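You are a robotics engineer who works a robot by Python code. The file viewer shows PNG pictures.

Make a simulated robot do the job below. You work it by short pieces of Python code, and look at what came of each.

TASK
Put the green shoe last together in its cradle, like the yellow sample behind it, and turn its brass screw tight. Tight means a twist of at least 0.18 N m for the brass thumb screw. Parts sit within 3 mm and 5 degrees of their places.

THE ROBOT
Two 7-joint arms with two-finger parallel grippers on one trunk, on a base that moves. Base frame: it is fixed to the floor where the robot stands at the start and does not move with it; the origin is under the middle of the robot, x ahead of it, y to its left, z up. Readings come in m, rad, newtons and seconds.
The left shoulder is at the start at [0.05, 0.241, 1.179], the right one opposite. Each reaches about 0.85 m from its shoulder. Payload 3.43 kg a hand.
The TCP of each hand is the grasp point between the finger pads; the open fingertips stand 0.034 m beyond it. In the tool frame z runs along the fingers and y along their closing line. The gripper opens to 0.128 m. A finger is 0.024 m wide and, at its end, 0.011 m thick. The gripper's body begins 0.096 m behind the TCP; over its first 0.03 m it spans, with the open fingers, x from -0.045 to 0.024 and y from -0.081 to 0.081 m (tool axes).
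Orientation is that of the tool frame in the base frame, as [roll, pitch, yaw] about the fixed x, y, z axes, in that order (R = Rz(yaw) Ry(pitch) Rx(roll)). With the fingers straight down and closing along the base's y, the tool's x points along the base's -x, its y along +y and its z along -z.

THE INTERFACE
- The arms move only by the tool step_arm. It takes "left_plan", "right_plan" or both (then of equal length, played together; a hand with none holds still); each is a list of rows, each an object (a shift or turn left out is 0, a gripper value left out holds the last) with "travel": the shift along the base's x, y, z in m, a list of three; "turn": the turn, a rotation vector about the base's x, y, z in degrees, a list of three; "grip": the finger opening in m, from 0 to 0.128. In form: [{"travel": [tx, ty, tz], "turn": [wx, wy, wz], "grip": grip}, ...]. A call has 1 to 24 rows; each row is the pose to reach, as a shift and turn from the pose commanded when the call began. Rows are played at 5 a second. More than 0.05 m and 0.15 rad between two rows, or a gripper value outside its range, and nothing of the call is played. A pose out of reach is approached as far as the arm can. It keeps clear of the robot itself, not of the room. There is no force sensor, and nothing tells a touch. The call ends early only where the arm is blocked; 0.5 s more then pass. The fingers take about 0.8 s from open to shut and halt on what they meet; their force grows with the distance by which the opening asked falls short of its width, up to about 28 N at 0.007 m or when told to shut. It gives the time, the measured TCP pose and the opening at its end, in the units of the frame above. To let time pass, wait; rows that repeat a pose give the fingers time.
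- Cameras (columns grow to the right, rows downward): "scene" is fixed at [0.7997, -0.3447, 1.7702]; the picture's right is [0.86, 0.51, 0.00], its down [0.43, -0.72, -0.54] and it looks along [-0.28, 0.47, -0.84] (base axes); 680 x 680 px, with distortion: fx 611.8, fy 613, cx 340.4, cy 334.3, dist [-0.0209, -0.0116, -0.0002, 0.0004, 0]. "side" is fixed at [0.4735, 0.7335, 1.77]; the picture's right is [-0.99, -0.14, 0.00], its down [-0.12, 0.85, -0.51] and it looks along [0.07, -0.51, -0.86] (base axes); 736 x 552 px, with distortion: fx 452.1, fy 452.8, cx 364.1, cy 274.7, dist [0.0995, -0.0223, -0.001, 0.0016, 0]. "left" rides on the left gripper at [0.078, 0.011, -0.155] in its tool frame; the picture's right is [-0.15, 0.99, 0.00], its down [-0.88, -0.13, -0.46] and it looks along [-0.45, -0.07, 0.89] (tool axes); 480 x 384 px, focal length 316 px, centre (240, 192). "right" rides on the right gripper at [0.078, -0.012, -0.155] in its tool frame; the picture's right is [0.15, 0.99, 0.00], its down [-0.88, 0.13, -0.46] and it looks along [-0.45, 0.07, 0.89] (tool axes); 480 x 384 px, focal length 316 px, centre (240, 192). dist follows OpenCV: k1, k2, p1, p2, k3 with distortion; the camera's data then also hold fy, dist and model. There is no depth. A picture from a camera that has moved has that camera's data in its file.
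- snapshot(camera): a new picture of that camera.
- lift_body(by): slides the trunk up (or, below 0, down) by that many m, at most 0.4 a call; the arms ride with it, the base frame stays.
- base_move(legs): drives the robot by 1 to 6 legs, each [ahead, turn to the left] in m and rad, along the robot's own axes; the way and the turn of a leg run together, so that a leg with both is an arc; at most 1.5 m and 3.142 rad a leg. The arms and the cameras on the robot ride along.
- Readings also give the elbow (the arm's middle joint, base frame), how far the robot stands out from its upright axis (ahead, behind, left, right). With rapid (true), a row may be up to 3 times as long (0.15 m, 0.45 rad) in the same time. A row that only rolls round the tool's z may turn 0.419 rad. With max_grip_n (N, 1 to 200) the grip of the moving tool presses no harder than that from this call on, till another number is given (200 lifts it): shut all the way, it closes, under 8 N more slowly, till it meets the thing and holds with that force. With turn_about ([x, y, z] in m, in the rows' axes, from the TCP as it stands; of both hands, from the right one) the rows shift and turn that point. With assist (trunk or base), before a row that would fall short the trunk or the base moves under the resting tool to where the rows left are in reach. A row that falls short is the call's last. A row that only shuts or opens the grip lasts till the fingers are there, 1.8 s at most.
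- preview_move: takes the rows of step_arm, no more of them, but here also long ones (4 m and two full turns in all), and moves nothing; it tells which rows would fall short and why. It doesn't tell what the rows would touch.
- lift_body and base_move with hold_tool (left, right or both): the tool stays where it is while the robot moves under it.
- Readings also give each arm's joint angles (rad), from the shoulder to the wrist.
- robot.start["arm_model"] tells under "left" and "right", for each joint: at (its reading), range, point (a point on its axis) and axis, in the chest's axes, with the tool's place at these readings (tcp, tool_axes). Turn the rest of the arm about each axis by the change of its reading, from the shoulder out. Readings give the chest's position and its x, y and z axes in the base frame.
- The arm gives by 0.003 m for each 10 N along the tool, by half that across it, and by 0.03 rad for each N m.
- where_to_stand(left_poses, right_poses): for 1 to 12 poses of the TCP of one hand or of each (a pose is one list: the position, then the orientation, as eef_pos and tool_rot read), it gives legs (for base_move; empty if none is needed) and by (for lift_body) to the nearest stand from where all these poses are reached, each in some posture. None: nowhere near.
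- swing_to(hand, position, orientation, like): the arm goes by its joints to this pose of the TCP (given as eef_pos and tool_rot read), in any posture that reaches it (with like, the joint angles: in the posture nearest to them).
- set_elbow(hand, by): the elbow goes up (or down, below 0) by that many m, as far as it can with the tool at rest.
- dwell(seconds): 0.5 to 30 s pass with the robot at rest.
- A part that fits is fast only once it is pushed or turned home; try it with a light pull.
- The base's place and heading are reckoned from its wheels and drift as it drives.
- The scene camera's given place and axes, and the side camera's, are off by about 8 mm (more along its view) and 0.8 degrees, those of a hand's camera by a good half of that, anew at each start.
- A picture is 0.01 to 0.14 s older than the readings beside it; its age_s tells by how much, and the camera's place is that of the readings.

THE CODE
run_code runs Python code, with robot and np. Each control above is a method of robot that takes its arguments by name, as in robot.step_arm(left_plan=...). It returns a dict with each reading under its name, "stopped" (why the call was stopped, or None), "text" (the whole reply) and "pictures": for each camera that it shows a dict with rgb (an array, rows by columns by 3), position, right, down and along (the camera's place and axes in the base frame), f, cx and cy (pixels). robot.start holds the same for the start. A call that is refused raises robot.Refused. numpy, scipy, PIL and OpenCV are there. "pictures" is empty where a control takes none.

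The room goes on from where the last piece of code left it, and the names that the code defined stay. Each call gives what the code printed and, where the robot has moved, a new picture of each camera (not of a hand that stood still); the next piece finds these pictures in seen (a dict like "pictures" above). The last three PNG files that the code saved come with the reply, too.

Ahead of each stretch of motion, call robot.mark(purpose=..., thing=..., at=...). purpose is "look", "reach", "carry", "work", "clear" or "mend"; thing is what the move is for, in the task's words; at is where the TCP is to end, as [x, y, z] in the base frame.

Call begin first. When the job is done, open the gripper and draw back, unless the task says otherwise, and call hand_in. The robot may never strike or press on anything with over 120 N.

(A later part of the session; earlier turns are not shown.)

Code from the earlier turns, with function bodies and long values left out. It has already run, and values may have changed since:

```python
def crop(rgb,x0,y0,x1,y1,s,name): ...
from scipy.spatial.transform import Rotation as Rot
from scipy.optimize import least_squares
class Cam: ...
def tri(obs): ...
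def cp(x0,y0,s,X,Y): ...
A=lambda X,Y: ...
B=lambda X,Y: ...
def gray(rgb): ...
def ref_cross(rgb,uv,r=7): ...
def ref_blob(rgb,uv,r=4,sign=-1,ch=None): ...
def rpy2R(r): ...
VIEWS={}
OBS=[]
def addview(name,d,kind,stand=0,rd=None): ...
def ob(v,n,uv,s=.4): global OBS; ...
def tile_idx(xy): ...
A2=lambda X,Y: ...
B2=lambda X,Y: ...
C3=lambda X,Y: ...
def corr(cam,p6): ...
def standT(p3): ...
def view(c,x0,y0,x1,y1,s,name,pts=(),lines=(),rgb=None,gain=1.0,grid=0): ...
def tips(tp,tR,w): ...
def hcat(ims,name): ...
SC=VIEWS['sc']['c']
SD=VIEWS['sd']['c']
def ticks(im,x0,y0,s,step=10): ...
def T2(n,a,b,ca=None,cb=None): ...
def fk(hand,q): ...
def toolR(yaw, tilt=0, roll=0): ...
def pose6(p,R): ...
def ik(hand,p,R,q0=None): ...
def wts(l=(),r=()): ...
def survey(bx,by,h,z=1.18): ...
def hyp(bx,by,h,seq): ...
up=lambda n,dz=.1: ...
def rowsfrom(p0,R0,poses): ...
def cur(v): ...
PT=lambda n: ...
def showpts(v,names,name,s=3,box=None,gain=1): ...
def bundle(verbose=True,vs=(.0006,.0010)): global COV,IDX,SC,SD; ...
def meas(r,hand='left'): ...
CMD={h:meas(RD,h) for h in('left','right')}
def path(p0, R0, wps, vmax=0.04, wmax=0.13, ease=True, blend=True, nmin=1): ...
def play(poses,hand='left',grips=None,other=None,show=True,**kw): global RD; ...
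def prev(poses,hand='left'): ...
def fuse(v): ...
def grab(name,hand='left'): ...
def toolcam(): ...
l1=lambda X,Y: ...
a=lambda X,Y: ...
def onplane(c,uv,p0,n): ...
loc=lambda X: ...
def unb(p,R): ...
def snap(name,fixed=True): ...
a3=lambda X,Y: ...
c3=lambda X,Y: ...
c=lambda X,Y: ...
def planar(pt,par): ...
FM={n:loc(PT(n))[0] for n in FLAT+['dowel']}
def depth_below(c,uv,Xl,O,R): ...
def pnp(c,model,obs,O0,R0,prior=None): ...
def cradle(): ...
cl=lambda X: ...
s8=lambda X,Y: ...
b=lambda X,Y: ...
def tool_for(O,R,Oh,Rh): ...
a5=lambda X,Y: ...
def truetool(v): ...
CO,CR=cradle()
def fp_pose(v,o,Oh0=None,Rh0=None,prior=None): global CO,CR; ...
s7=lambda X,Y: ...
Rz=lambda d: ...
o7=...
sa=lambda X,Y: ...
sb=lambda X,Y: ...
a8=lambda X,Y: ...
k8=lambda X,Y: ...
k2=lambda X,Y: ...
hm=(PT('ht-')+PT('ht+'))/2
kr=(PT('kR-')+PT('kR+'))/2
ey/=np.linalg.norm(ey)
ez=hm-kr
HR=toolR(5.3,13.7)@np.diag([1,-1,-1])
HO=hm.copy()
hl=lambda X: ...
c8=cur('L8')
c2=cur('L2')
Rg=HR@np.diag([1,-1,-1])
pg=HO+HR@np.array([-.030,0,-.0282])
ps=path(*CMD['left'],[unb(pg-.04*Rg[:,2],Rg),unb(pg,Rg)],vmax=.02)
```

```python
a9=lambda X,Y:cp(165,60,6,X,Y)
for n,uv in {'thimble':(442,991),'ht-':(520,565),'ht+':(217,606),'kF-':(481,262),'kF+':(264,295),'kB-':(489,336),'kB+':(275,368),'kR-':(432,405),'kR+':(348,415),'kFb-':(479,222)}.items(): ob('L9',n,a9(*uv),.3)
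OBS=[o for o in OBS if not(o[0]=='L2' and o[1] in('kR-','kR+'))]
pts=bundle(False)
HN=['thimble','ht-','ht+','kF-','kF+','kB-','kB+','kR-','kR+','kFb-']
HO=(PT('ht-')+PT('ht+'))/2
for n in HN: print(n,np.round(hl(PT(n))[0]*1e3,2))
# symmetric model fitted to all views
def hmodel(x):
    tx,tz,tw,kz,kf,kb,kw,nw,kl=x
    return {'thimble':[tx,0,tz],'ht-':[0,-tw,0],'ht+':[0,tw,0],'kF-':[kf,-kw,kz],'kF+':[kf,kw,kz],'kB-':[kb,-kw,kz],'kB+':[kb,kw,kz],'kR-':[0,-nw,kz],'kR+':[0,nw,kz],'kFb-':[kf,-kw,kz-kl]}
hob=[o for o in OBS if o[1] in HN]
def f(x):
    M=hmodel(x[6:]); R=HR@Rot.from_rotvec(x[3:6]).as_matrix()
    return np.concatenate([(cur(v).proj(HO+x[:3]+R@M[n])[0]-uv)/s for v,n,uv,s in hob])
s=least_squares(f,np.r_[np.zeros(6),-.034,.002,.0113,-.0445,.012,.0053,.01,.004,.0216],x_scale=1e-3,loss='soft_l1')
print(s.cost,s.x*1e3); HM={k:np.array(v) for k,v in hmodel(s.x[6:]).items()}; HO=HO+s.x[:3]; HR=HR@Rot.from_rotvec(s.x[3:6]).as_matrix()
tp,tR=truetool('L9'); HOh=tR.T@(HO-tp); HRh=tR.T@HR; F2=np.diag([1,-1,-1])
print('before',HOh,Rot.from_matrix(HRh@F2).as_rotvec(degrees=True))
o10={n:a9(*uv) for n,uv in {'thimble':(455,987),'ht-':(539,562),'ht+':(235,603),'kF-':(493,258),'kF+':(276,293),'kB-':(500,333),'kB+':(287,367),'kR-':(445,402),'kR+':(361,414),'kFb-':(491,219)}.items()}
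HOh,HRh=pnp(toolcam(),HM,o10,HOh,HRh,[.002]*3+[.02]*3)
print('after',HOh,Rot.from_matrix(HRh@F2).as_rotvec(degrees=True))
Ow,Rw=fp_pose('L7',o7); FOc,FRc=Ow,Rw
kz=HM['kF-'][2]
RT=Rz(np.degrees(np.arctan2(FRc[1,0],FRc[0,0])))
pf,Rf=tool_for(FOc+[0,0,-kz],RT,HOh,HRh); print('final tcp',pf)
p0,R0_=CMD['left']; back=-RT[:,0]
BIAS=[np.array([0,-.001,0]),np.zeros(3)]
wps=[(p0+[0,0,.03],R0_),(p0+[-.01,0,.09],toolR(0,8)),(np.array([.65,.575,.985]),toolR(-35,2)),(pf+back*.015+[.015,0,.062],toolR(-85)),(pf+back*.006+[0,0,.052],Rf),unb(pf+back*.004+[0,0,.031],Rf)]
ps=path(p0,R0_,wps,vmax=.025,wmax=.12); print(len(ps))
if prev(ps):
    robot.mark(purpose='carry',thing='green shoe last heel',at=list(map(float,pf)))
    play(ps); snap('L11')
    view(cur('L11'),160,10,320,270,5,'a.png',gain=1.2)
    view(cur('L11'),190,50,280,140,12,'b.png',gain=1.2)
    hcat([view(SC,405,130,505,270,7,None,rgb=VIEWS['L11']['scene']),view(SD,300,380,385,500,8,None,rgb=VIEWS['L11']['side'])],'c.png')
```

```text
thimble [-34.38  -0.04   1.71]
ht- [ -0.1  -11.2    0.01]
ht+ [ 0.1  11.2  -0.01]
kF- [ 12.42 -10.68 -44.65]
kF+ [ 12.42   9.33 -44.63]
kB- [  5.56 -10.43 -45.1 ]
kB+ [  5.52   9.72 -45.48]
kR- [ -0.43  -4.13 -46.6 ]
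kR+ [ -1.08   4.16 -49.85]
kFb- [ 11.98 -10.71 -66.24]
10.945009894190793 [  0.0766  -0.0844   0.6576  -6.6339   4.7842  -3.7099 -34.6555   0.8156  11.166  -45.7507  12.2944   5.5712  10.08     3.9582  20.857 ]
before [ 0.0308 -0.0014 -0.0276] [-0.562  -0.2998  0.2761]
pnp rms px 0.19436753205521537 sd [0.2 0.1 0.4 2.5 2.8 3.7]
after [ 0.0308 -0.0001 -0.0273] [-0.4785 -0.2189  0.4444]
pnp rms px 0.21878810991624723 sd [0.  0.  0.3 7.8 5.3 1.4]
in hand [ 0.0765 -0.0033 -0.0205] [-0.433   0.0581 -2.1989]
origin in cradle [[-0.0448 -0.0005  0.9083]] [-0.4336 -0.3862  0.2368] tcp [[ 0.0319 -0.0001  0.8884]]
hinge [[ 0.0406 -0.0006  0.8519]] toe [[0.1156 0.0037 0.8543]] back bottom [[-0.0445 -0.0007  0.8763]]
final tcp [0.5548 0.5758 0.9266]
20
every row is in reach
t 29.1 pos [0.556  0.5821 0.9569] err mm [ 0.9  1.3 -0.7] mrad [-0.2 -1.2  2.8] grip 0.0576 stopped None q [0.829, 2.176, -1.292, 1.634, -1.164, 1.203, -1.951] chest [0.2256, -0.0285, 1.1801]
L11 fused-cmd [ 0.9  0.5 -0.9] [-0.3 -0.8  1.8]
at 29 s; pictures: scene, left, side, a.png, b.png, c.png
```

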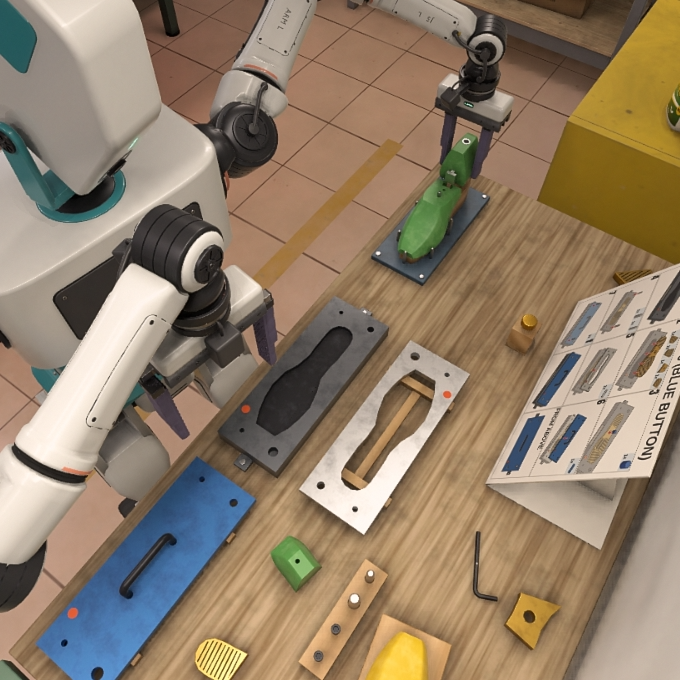

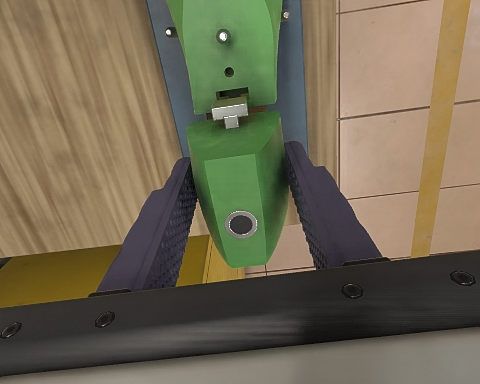

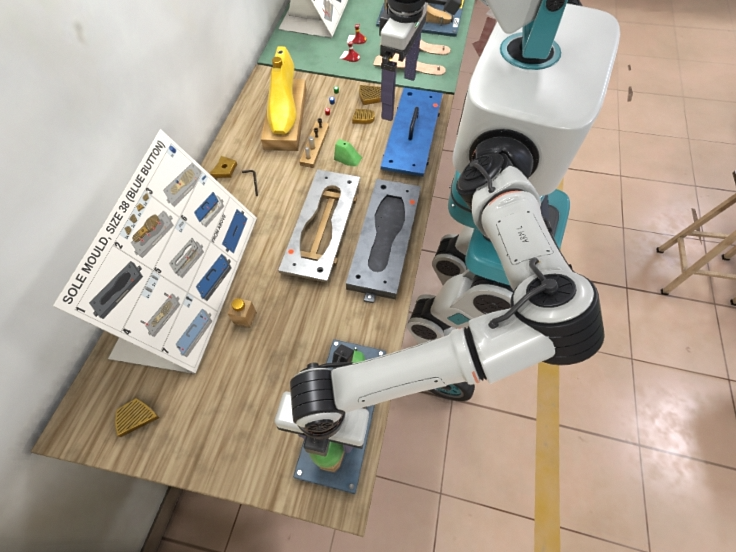

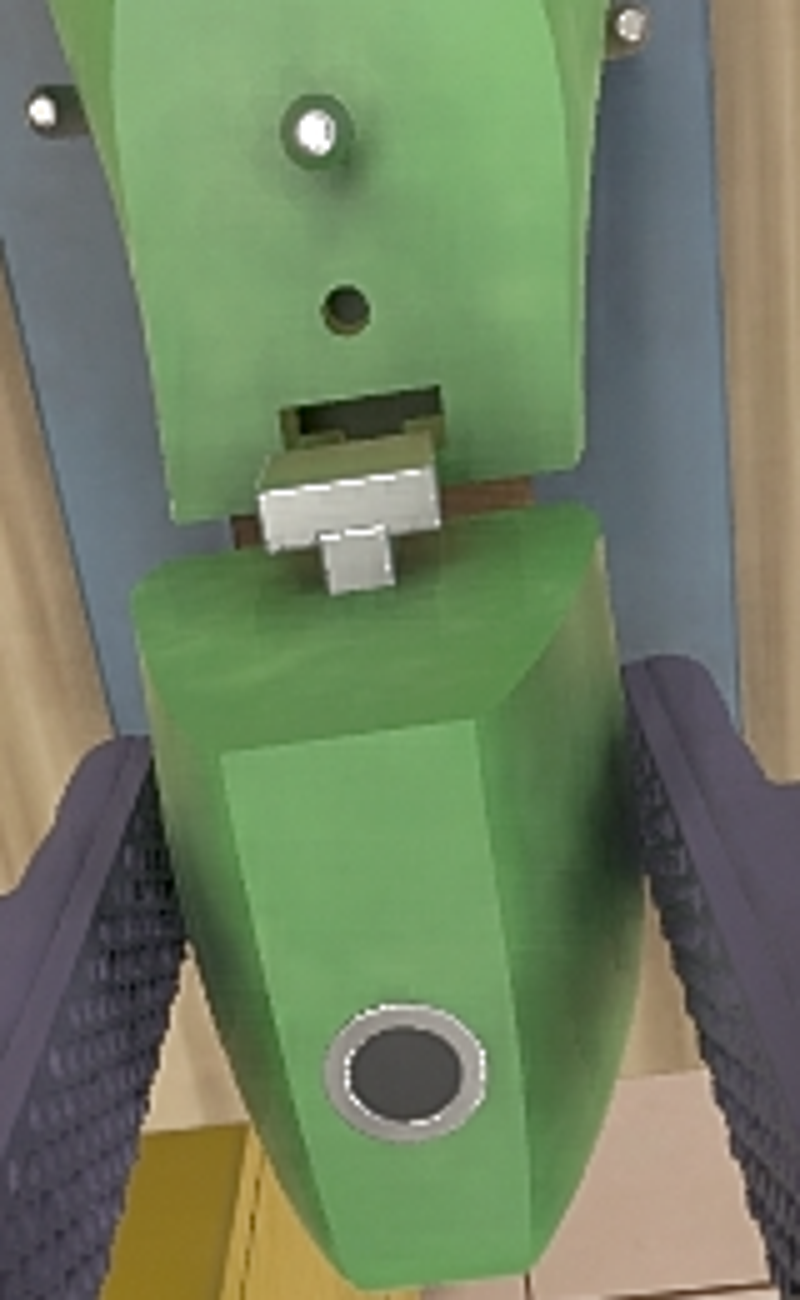

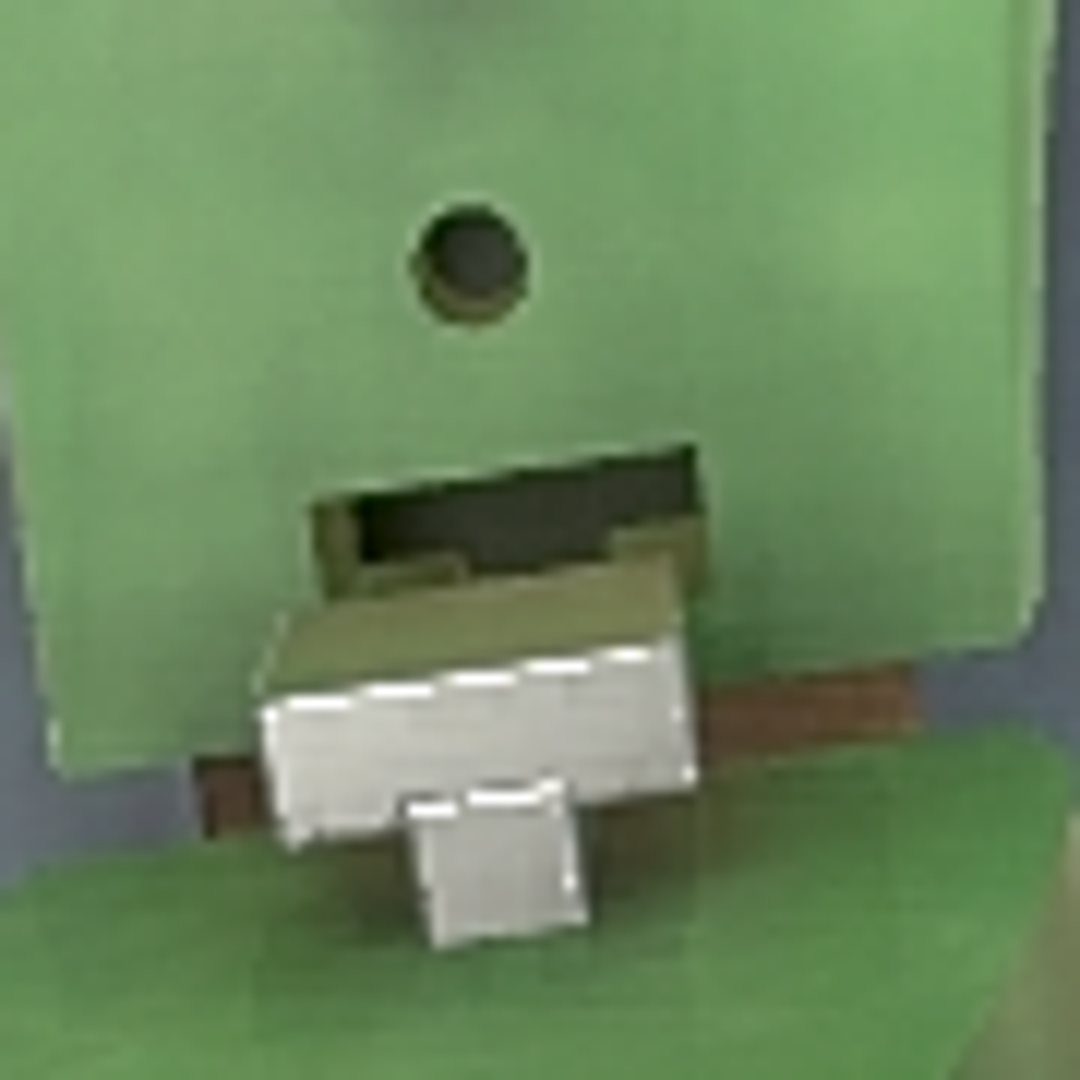

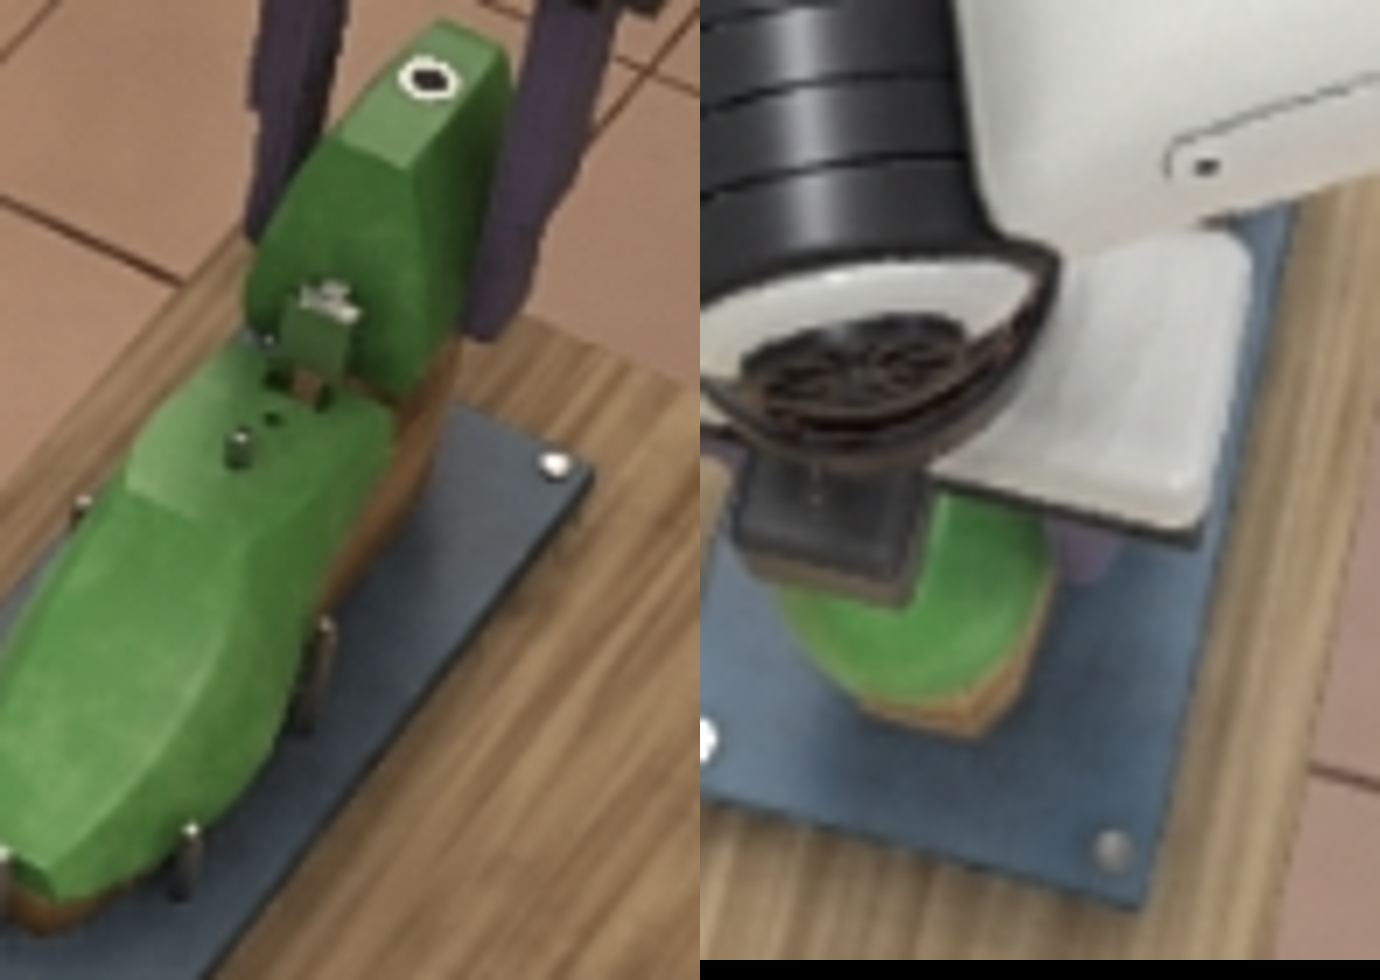

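```python
a11=lambda X,Y:cp(160,10,5,X,Y); b11=lambda X,Y:cp(190,50,12,X,Y)
ob('L11','pin2+',a11(42,112),.35); ob('L11','pin2-',a11(629,22),.35)
pts=bundle(False)
def rel(v,of,oh,show=True):
    global HOh,HRh
    tp,tR=truetool(v); tc=toolcam()
    if oh: HOh,HRh=pnp(tc,HM,oh,HOh,HRh,[.002]*3+[.02]*3)
    Of,Rf_=pnp(tc,FM,of,tR.T@(FOc-tp),tR.T@FRc,[.002,.002,.0008,.005,.005,.02])
    print('heel in hand',HOh,Rot.from_matrix(HRh@F2).as_rotvec(degrees=True))
    print('forepart in cradle',cl(tp+tR@Of),Rot.from_matrix(CR.T@tR@Rf_).as_euler('xyz',degrees=True))
    g=lambda x:np.round(Rf_.T@(HOh+HRh@np.array(x)-Of)*1e3,2)
    print('heel rel. forepart: top',g([0,0,0]),'key root top',g([0,0,kz]),'key root bottom',g([0,0,kz-.021]),'rot',Rot.from_matrix(Rf_.T@HRh).as_euler('xyz',degrees=True))
    return Of,Rf_
of={'dowel':a11(315,131),'fp_hole':b11(470,264),'slF-':b11(309,499),'slF+':b11(698,440),'fb-':b11(62,778),'fb+':b11(1026,644)}
oh={'thimble':a11(405,1072),'ht-':a11(473,718),'ht+':a11(221,753),'kF-':b11(682,640),'kF+':b11(260,706),'kB-':b11(700,787),'kB+':b11(286,850),'kR-':b11(590,922),'kR+':b11(432,948),'kFb-':b11(676,556)}
Of,Rf_=rel('L11',of,oh)
tc=toolcam(); tc.rgb=cur('L11').rgb
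slot=np.array([[0,-.0044,0],[.0046,-.0044,0],[.0046,-.0103,0],[.01225,-.0103,0],[.01225,.0103,0],[.0046,.0103,0],[.0046,.0044,0],[0,.0044,0]])
key=lambda z:np.array([[0,-.004,z],[.0055,-.004,z],[.0055,-.01,z],[.0122,-.01,z],[.0122,.01,z],[.0055,.01,z],[.0055,.004,z],[0,.004,z]])
view(tc,190,50,280,140,12,'a.png',lines=[(Of+slot@Rf_.T,'red'),(Of+(slot-[0,0,.024])@Rf_.T,'orange'),(HOh+key(kz)@HRh.T,'blue'),(HOh+key(kz-.021)@HRh.T,'cyan')],gain=1.2)
```

```text
pnp rms px 0.30673983021460377 sd [0.2 0.1 0.4 2.5 2.8 3.8]
pnp rms px 0.2401208697697969 sd [0.1 0.1 0.5 4.7 4.9 3.3]
heel in hand [ 0.0306 -0.0002 -0.0267] [-0.6628  0.0012  0.2963]
forepart in cradle [[-0.0452 -0.0011  0.9096]] [-0.4519 -0.2815  0.037 ]
heel rel. forepart: top [-4.14  0.93 74.28] key root top [-4.16  1.18 28.53] key root bottom [-4.16  1.3   7.54] rot [0.3195 0.0153 0.437 ]
at 29 s; pictures: a.png
```

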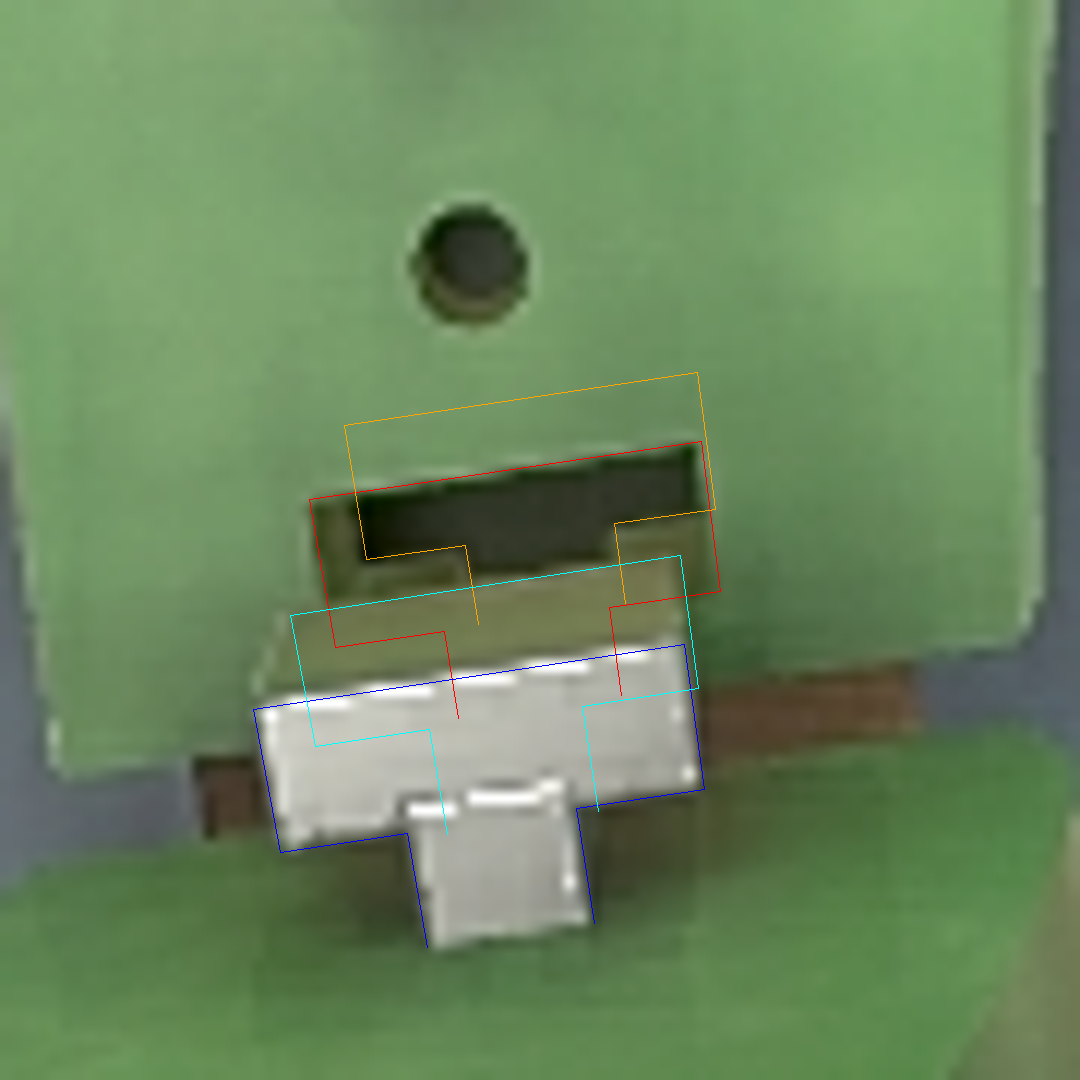

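```python
def nudge(dx,dy,dz,yaw=0,n=2,about=None,**kw):
    p0,R0_=CMD['left']; R1_=Rz(yaw)@R0_; d=RT@np.array([dx,dy,dz])*1e-3
    if about is not None: d=d+R0_@about-R1_@about
    return play(path(p0,R0_,[(p0+d,R1_)],nmin=n,ease=False),**kw)
def look_key(v):
    snap(v); view(cur(v),190,50,280,140,12,'a.png',gain=1.2); view(cur(v),160,10,320,270,5,'b.png',gain=1.2)
robot.mark(purpose='carry',thing='green shoe last heel',at=list(map(float,pf)))
nudge(4.0,-1.3,-5.3,yaw=-.3,about=HOh+HRh@[.008,0,kz])
look_key('L12')
```

```text
t 29.8 pos [0.5545 0.5772 0.9531] err mm [0.8 0.3 0.8] mrad [ 4.9  0.3 -0.9] grip 0.0576 stopped None q [0.829, 2.182, -1.302, 1.656, -1.173, 1.183, -1.944] chest [0.2255, -0.0282, 1.1801]
L12 fused-cmd [0.3 0.2 0.4] [ 3.3 -0.3 -0.2]
at 30 s; pictures: scene, left, side, a.png, b.png
```

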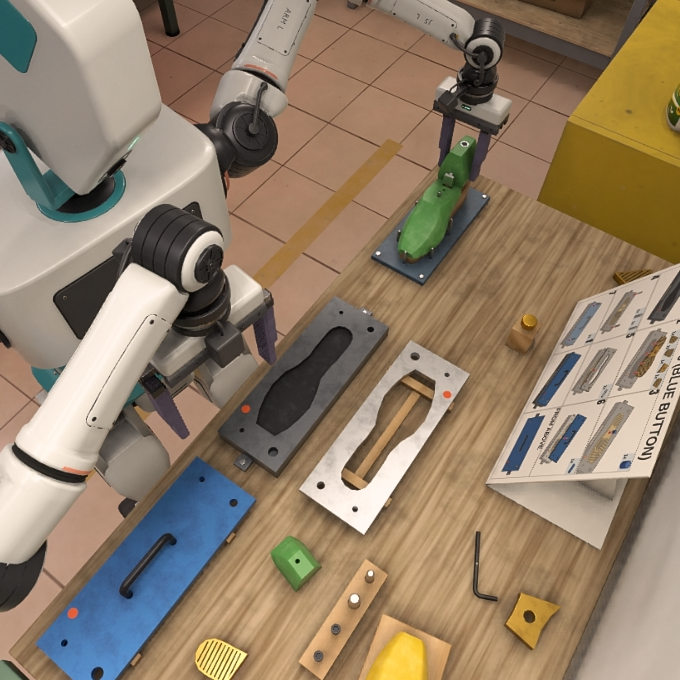

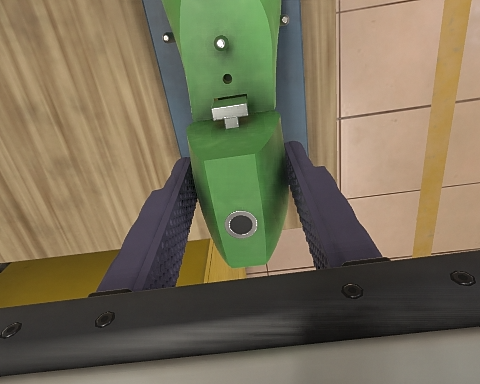

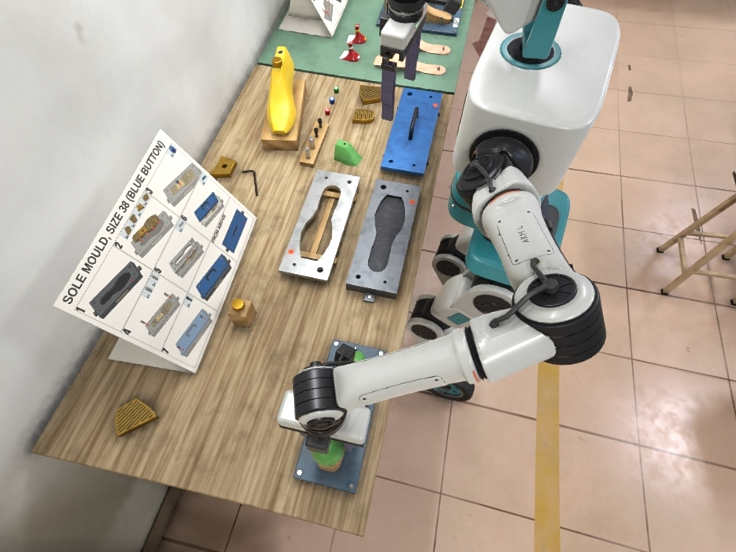

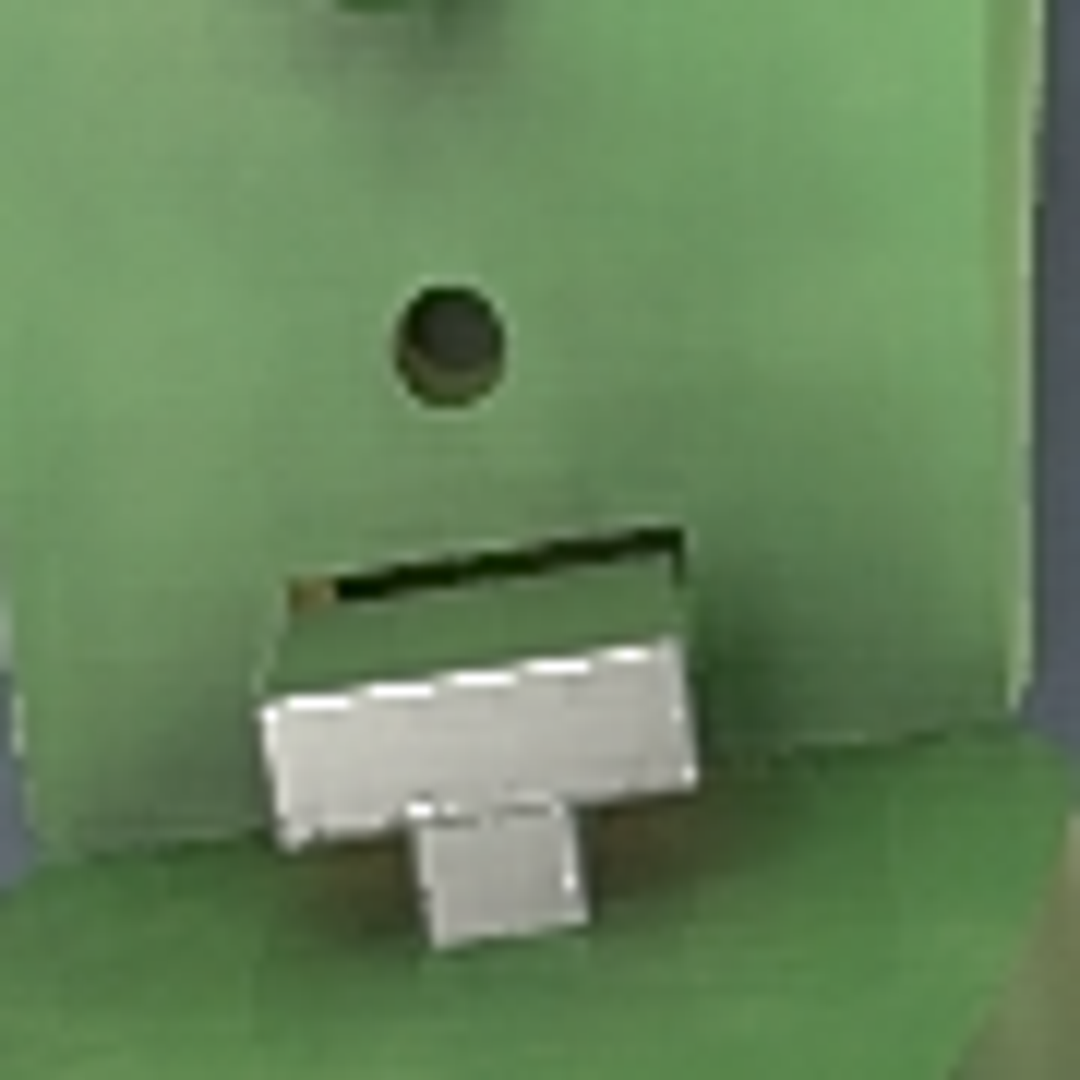

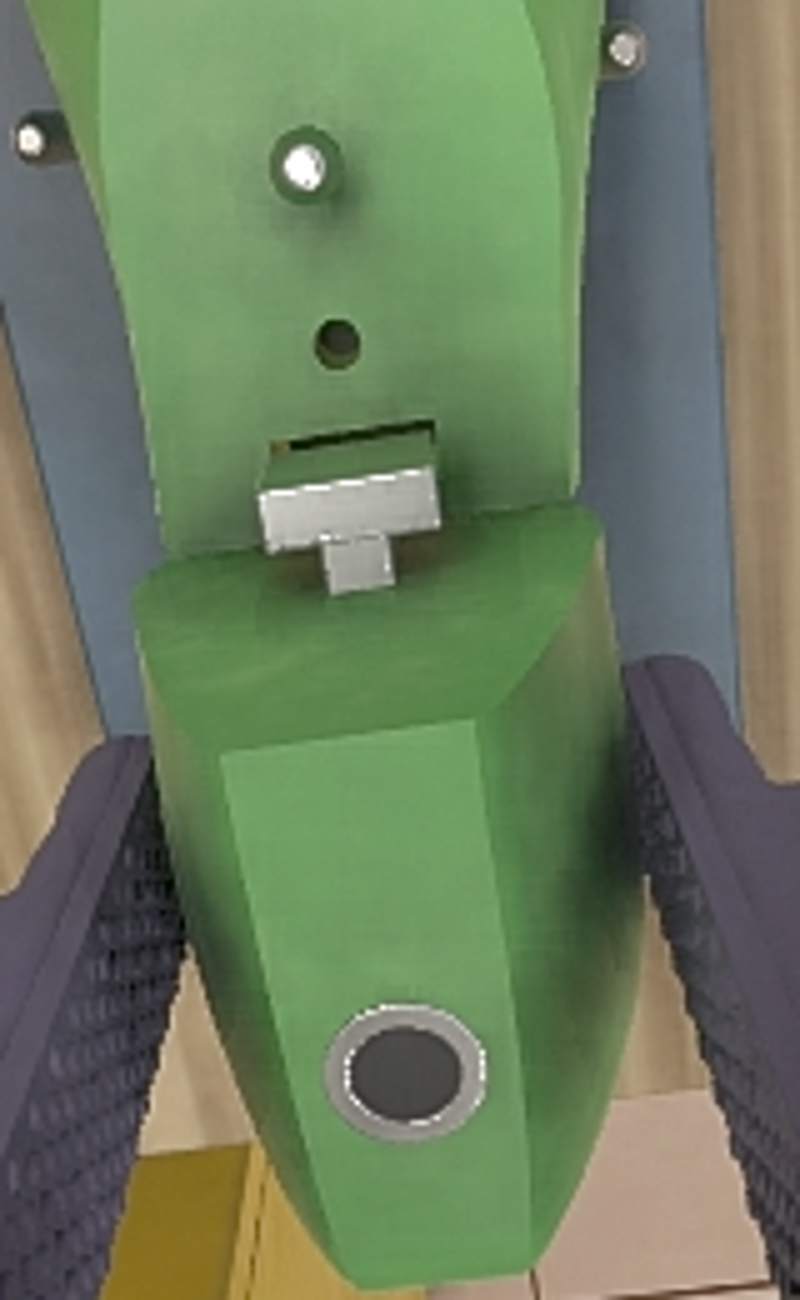

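```python
of={'dowel':a11(304,166),'fp_hole':b11(450,346),'slF-':b11(287,579),'slF+':b11(686,524),'fb-':b11(38,864),'fb+':b11(1012,727)}
Of,Rf_=rel('L12',of,None)
def keyview(v,name='a.png'):
    tc=toolcam(); tc.rgb=cur(v).rgb
    view(tc,205,85,260,135,20,name,lines=[(Of+slot@Rf_.T,'red'),(HOh+key(kz)@HRh.T,'blue'),(HOh+key(kz-.021)@HRh.T,'cyan')],gain=1.2)
keyview('L12')
```

```text
pnp rms px 0.2702269484563553 sd [0.1 0.1 0.5 4.6 4.8 3.3]
heel in hand [ 0.0306 -0.0002 -0.0267] [-0.6628  0.0012  0.2963]
forepart in cradle [[-0.0449 -0.0018  0.9099]] [-0.4867 -0.2453 -0.2631]
heel rel. forepart: top [-0.77 -0.33 69.56] key root top [-0.94 -0.09 23.81] key root bottom [-1.02  0.02  2.81] rot [0.3023 0.2123 0.3394]
at 30 s; pictures: a.png
```

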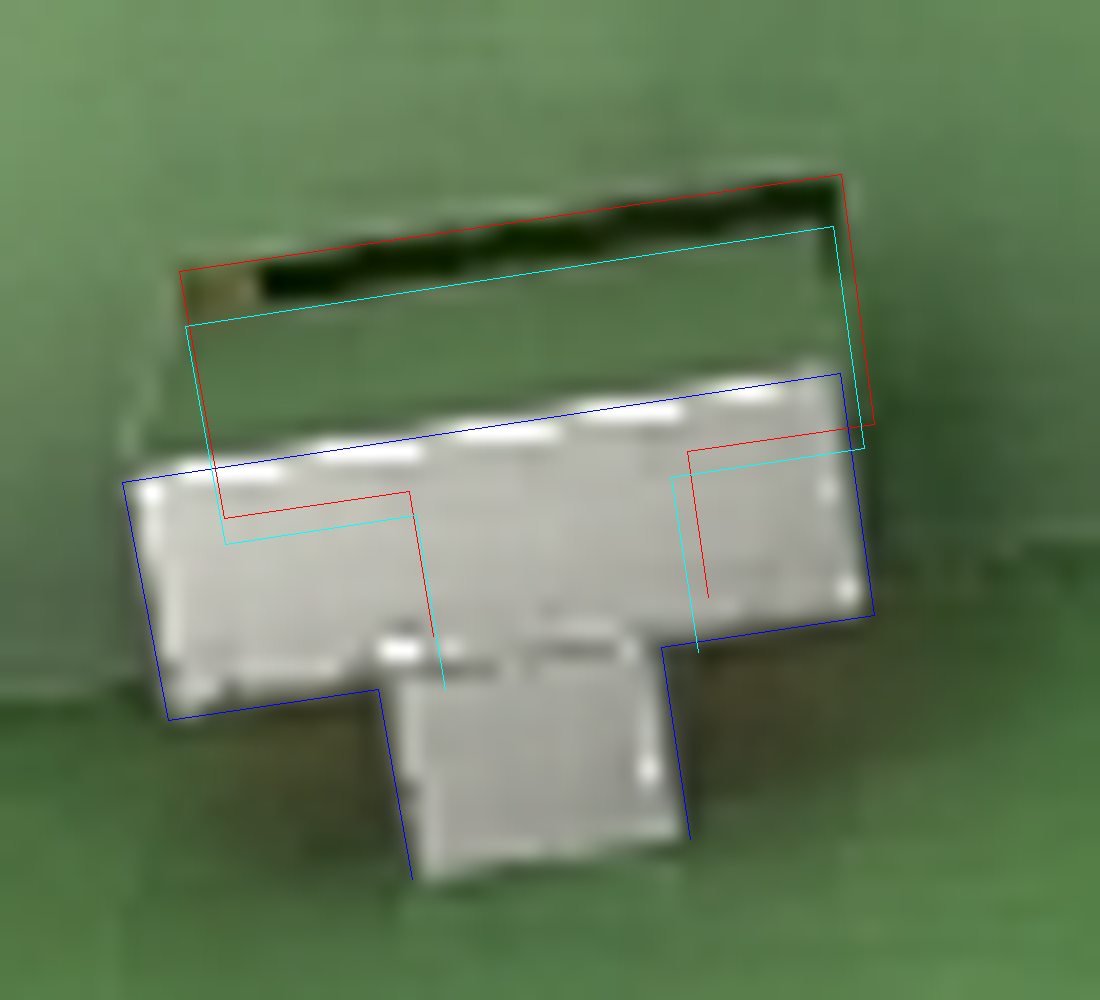

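```python
p0,R0_=CMD['left']
play([(p0+RT@np.array([.0006,0,-.001]),R0_),(p0+RT@np.array([.0007,0,-.004]),R0_),(p0+RT@np.array([.0007,0,-.008]),R0_)])
look_key('L13')
```

```text
t 30.9 pos [0.553  0.5775 0.9446] err mm [-0.6  1.3  0.3] mrad [ 3.8 -0.6  0.1] grip 0.0576 stopped None q [0.829, 2.175, -1.321, 1.66, -1.178, 1.161, -1.941] chest [0.2255, -0.0282, 1.1801]
L13 fused-cmd [0.3 1.5 0.3] [ 3.5 -1.   0.2]
at 31 s; pictures: scene, left, side, a.png, b.png
```

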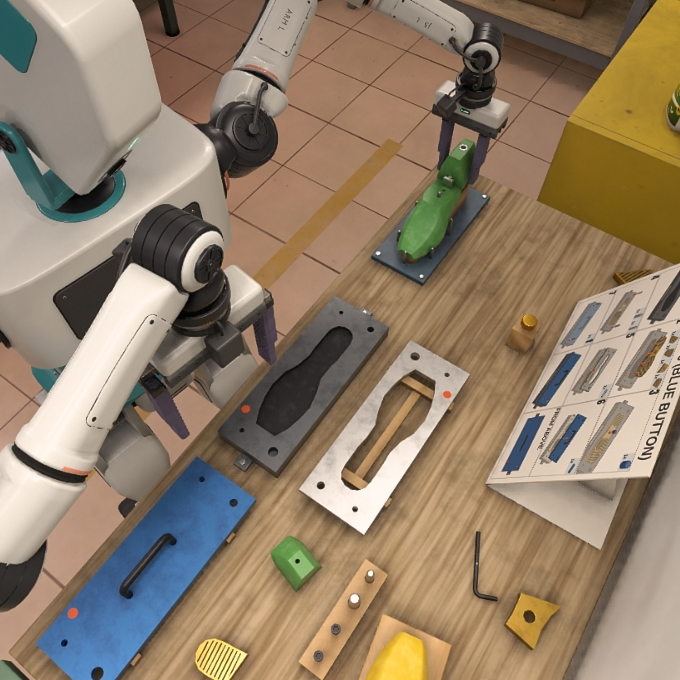

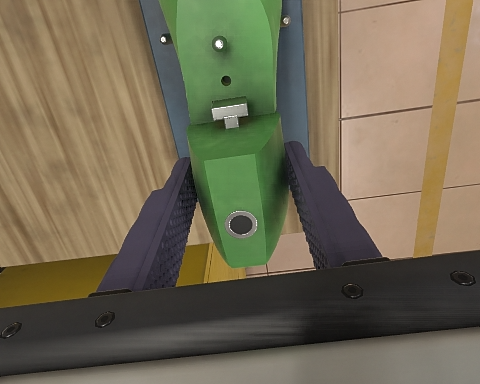

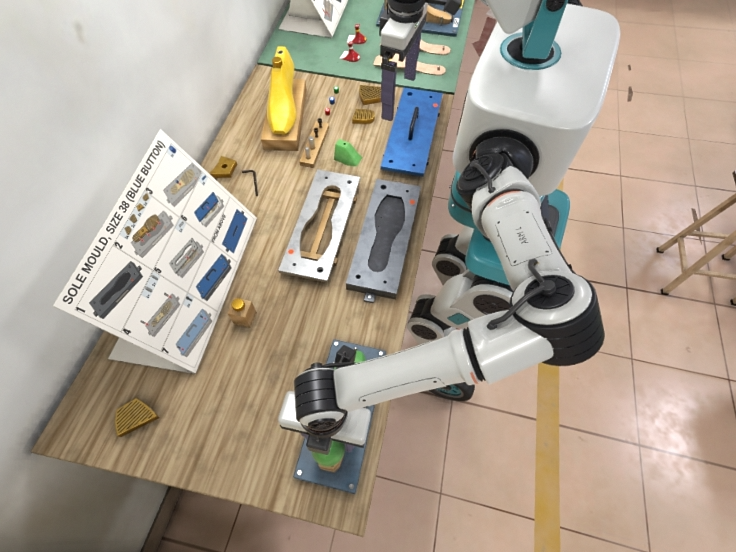

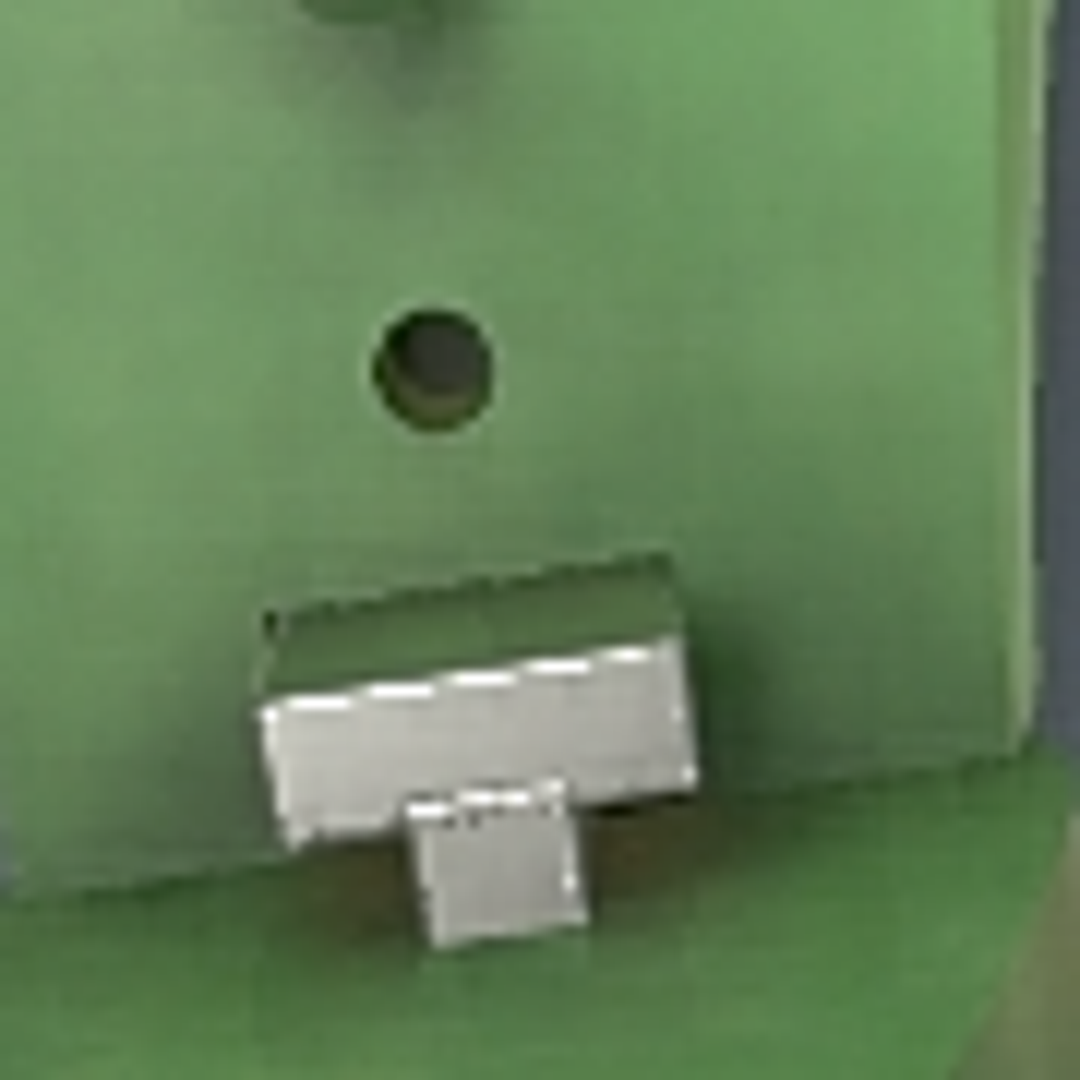

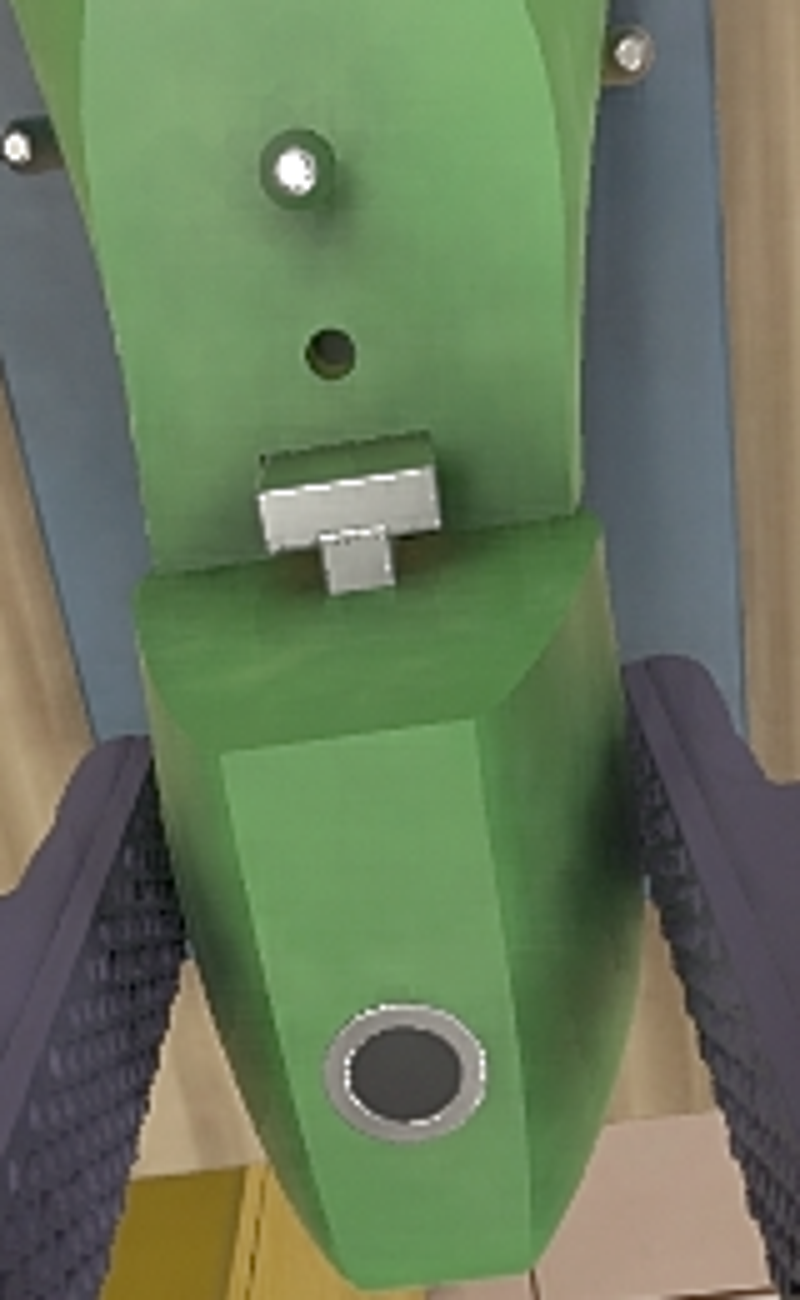

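```python
robot.mark(purpose='work',thing='green shoe last heel',at=list(map(float,pf)))
nudge(0,0,-18.5,n=5)
look_key('L14')
view(SC,405,130,505,270,7,'c.png',rgb=VIEWS['L14']['scene'])
```

```text
t 32.2 pos [0.5539 0.5782 0.9263] err mm [0.3 2.  0.5] mrad [ 2.7 -2.5  4.1] grip 0.0576 stopped None q [0.831, 2.152, -1.368, 1.66, -1.187, 1.11, -1.937] chest [0.2256, -0.0282, 1.1801]
L14 fused-cmd [ 0.2  1.7 -0.1] [ 2.1 -3.1  4.7]
at 32 s; pictures: scene, left, side, a.png, b.png, c.png
```

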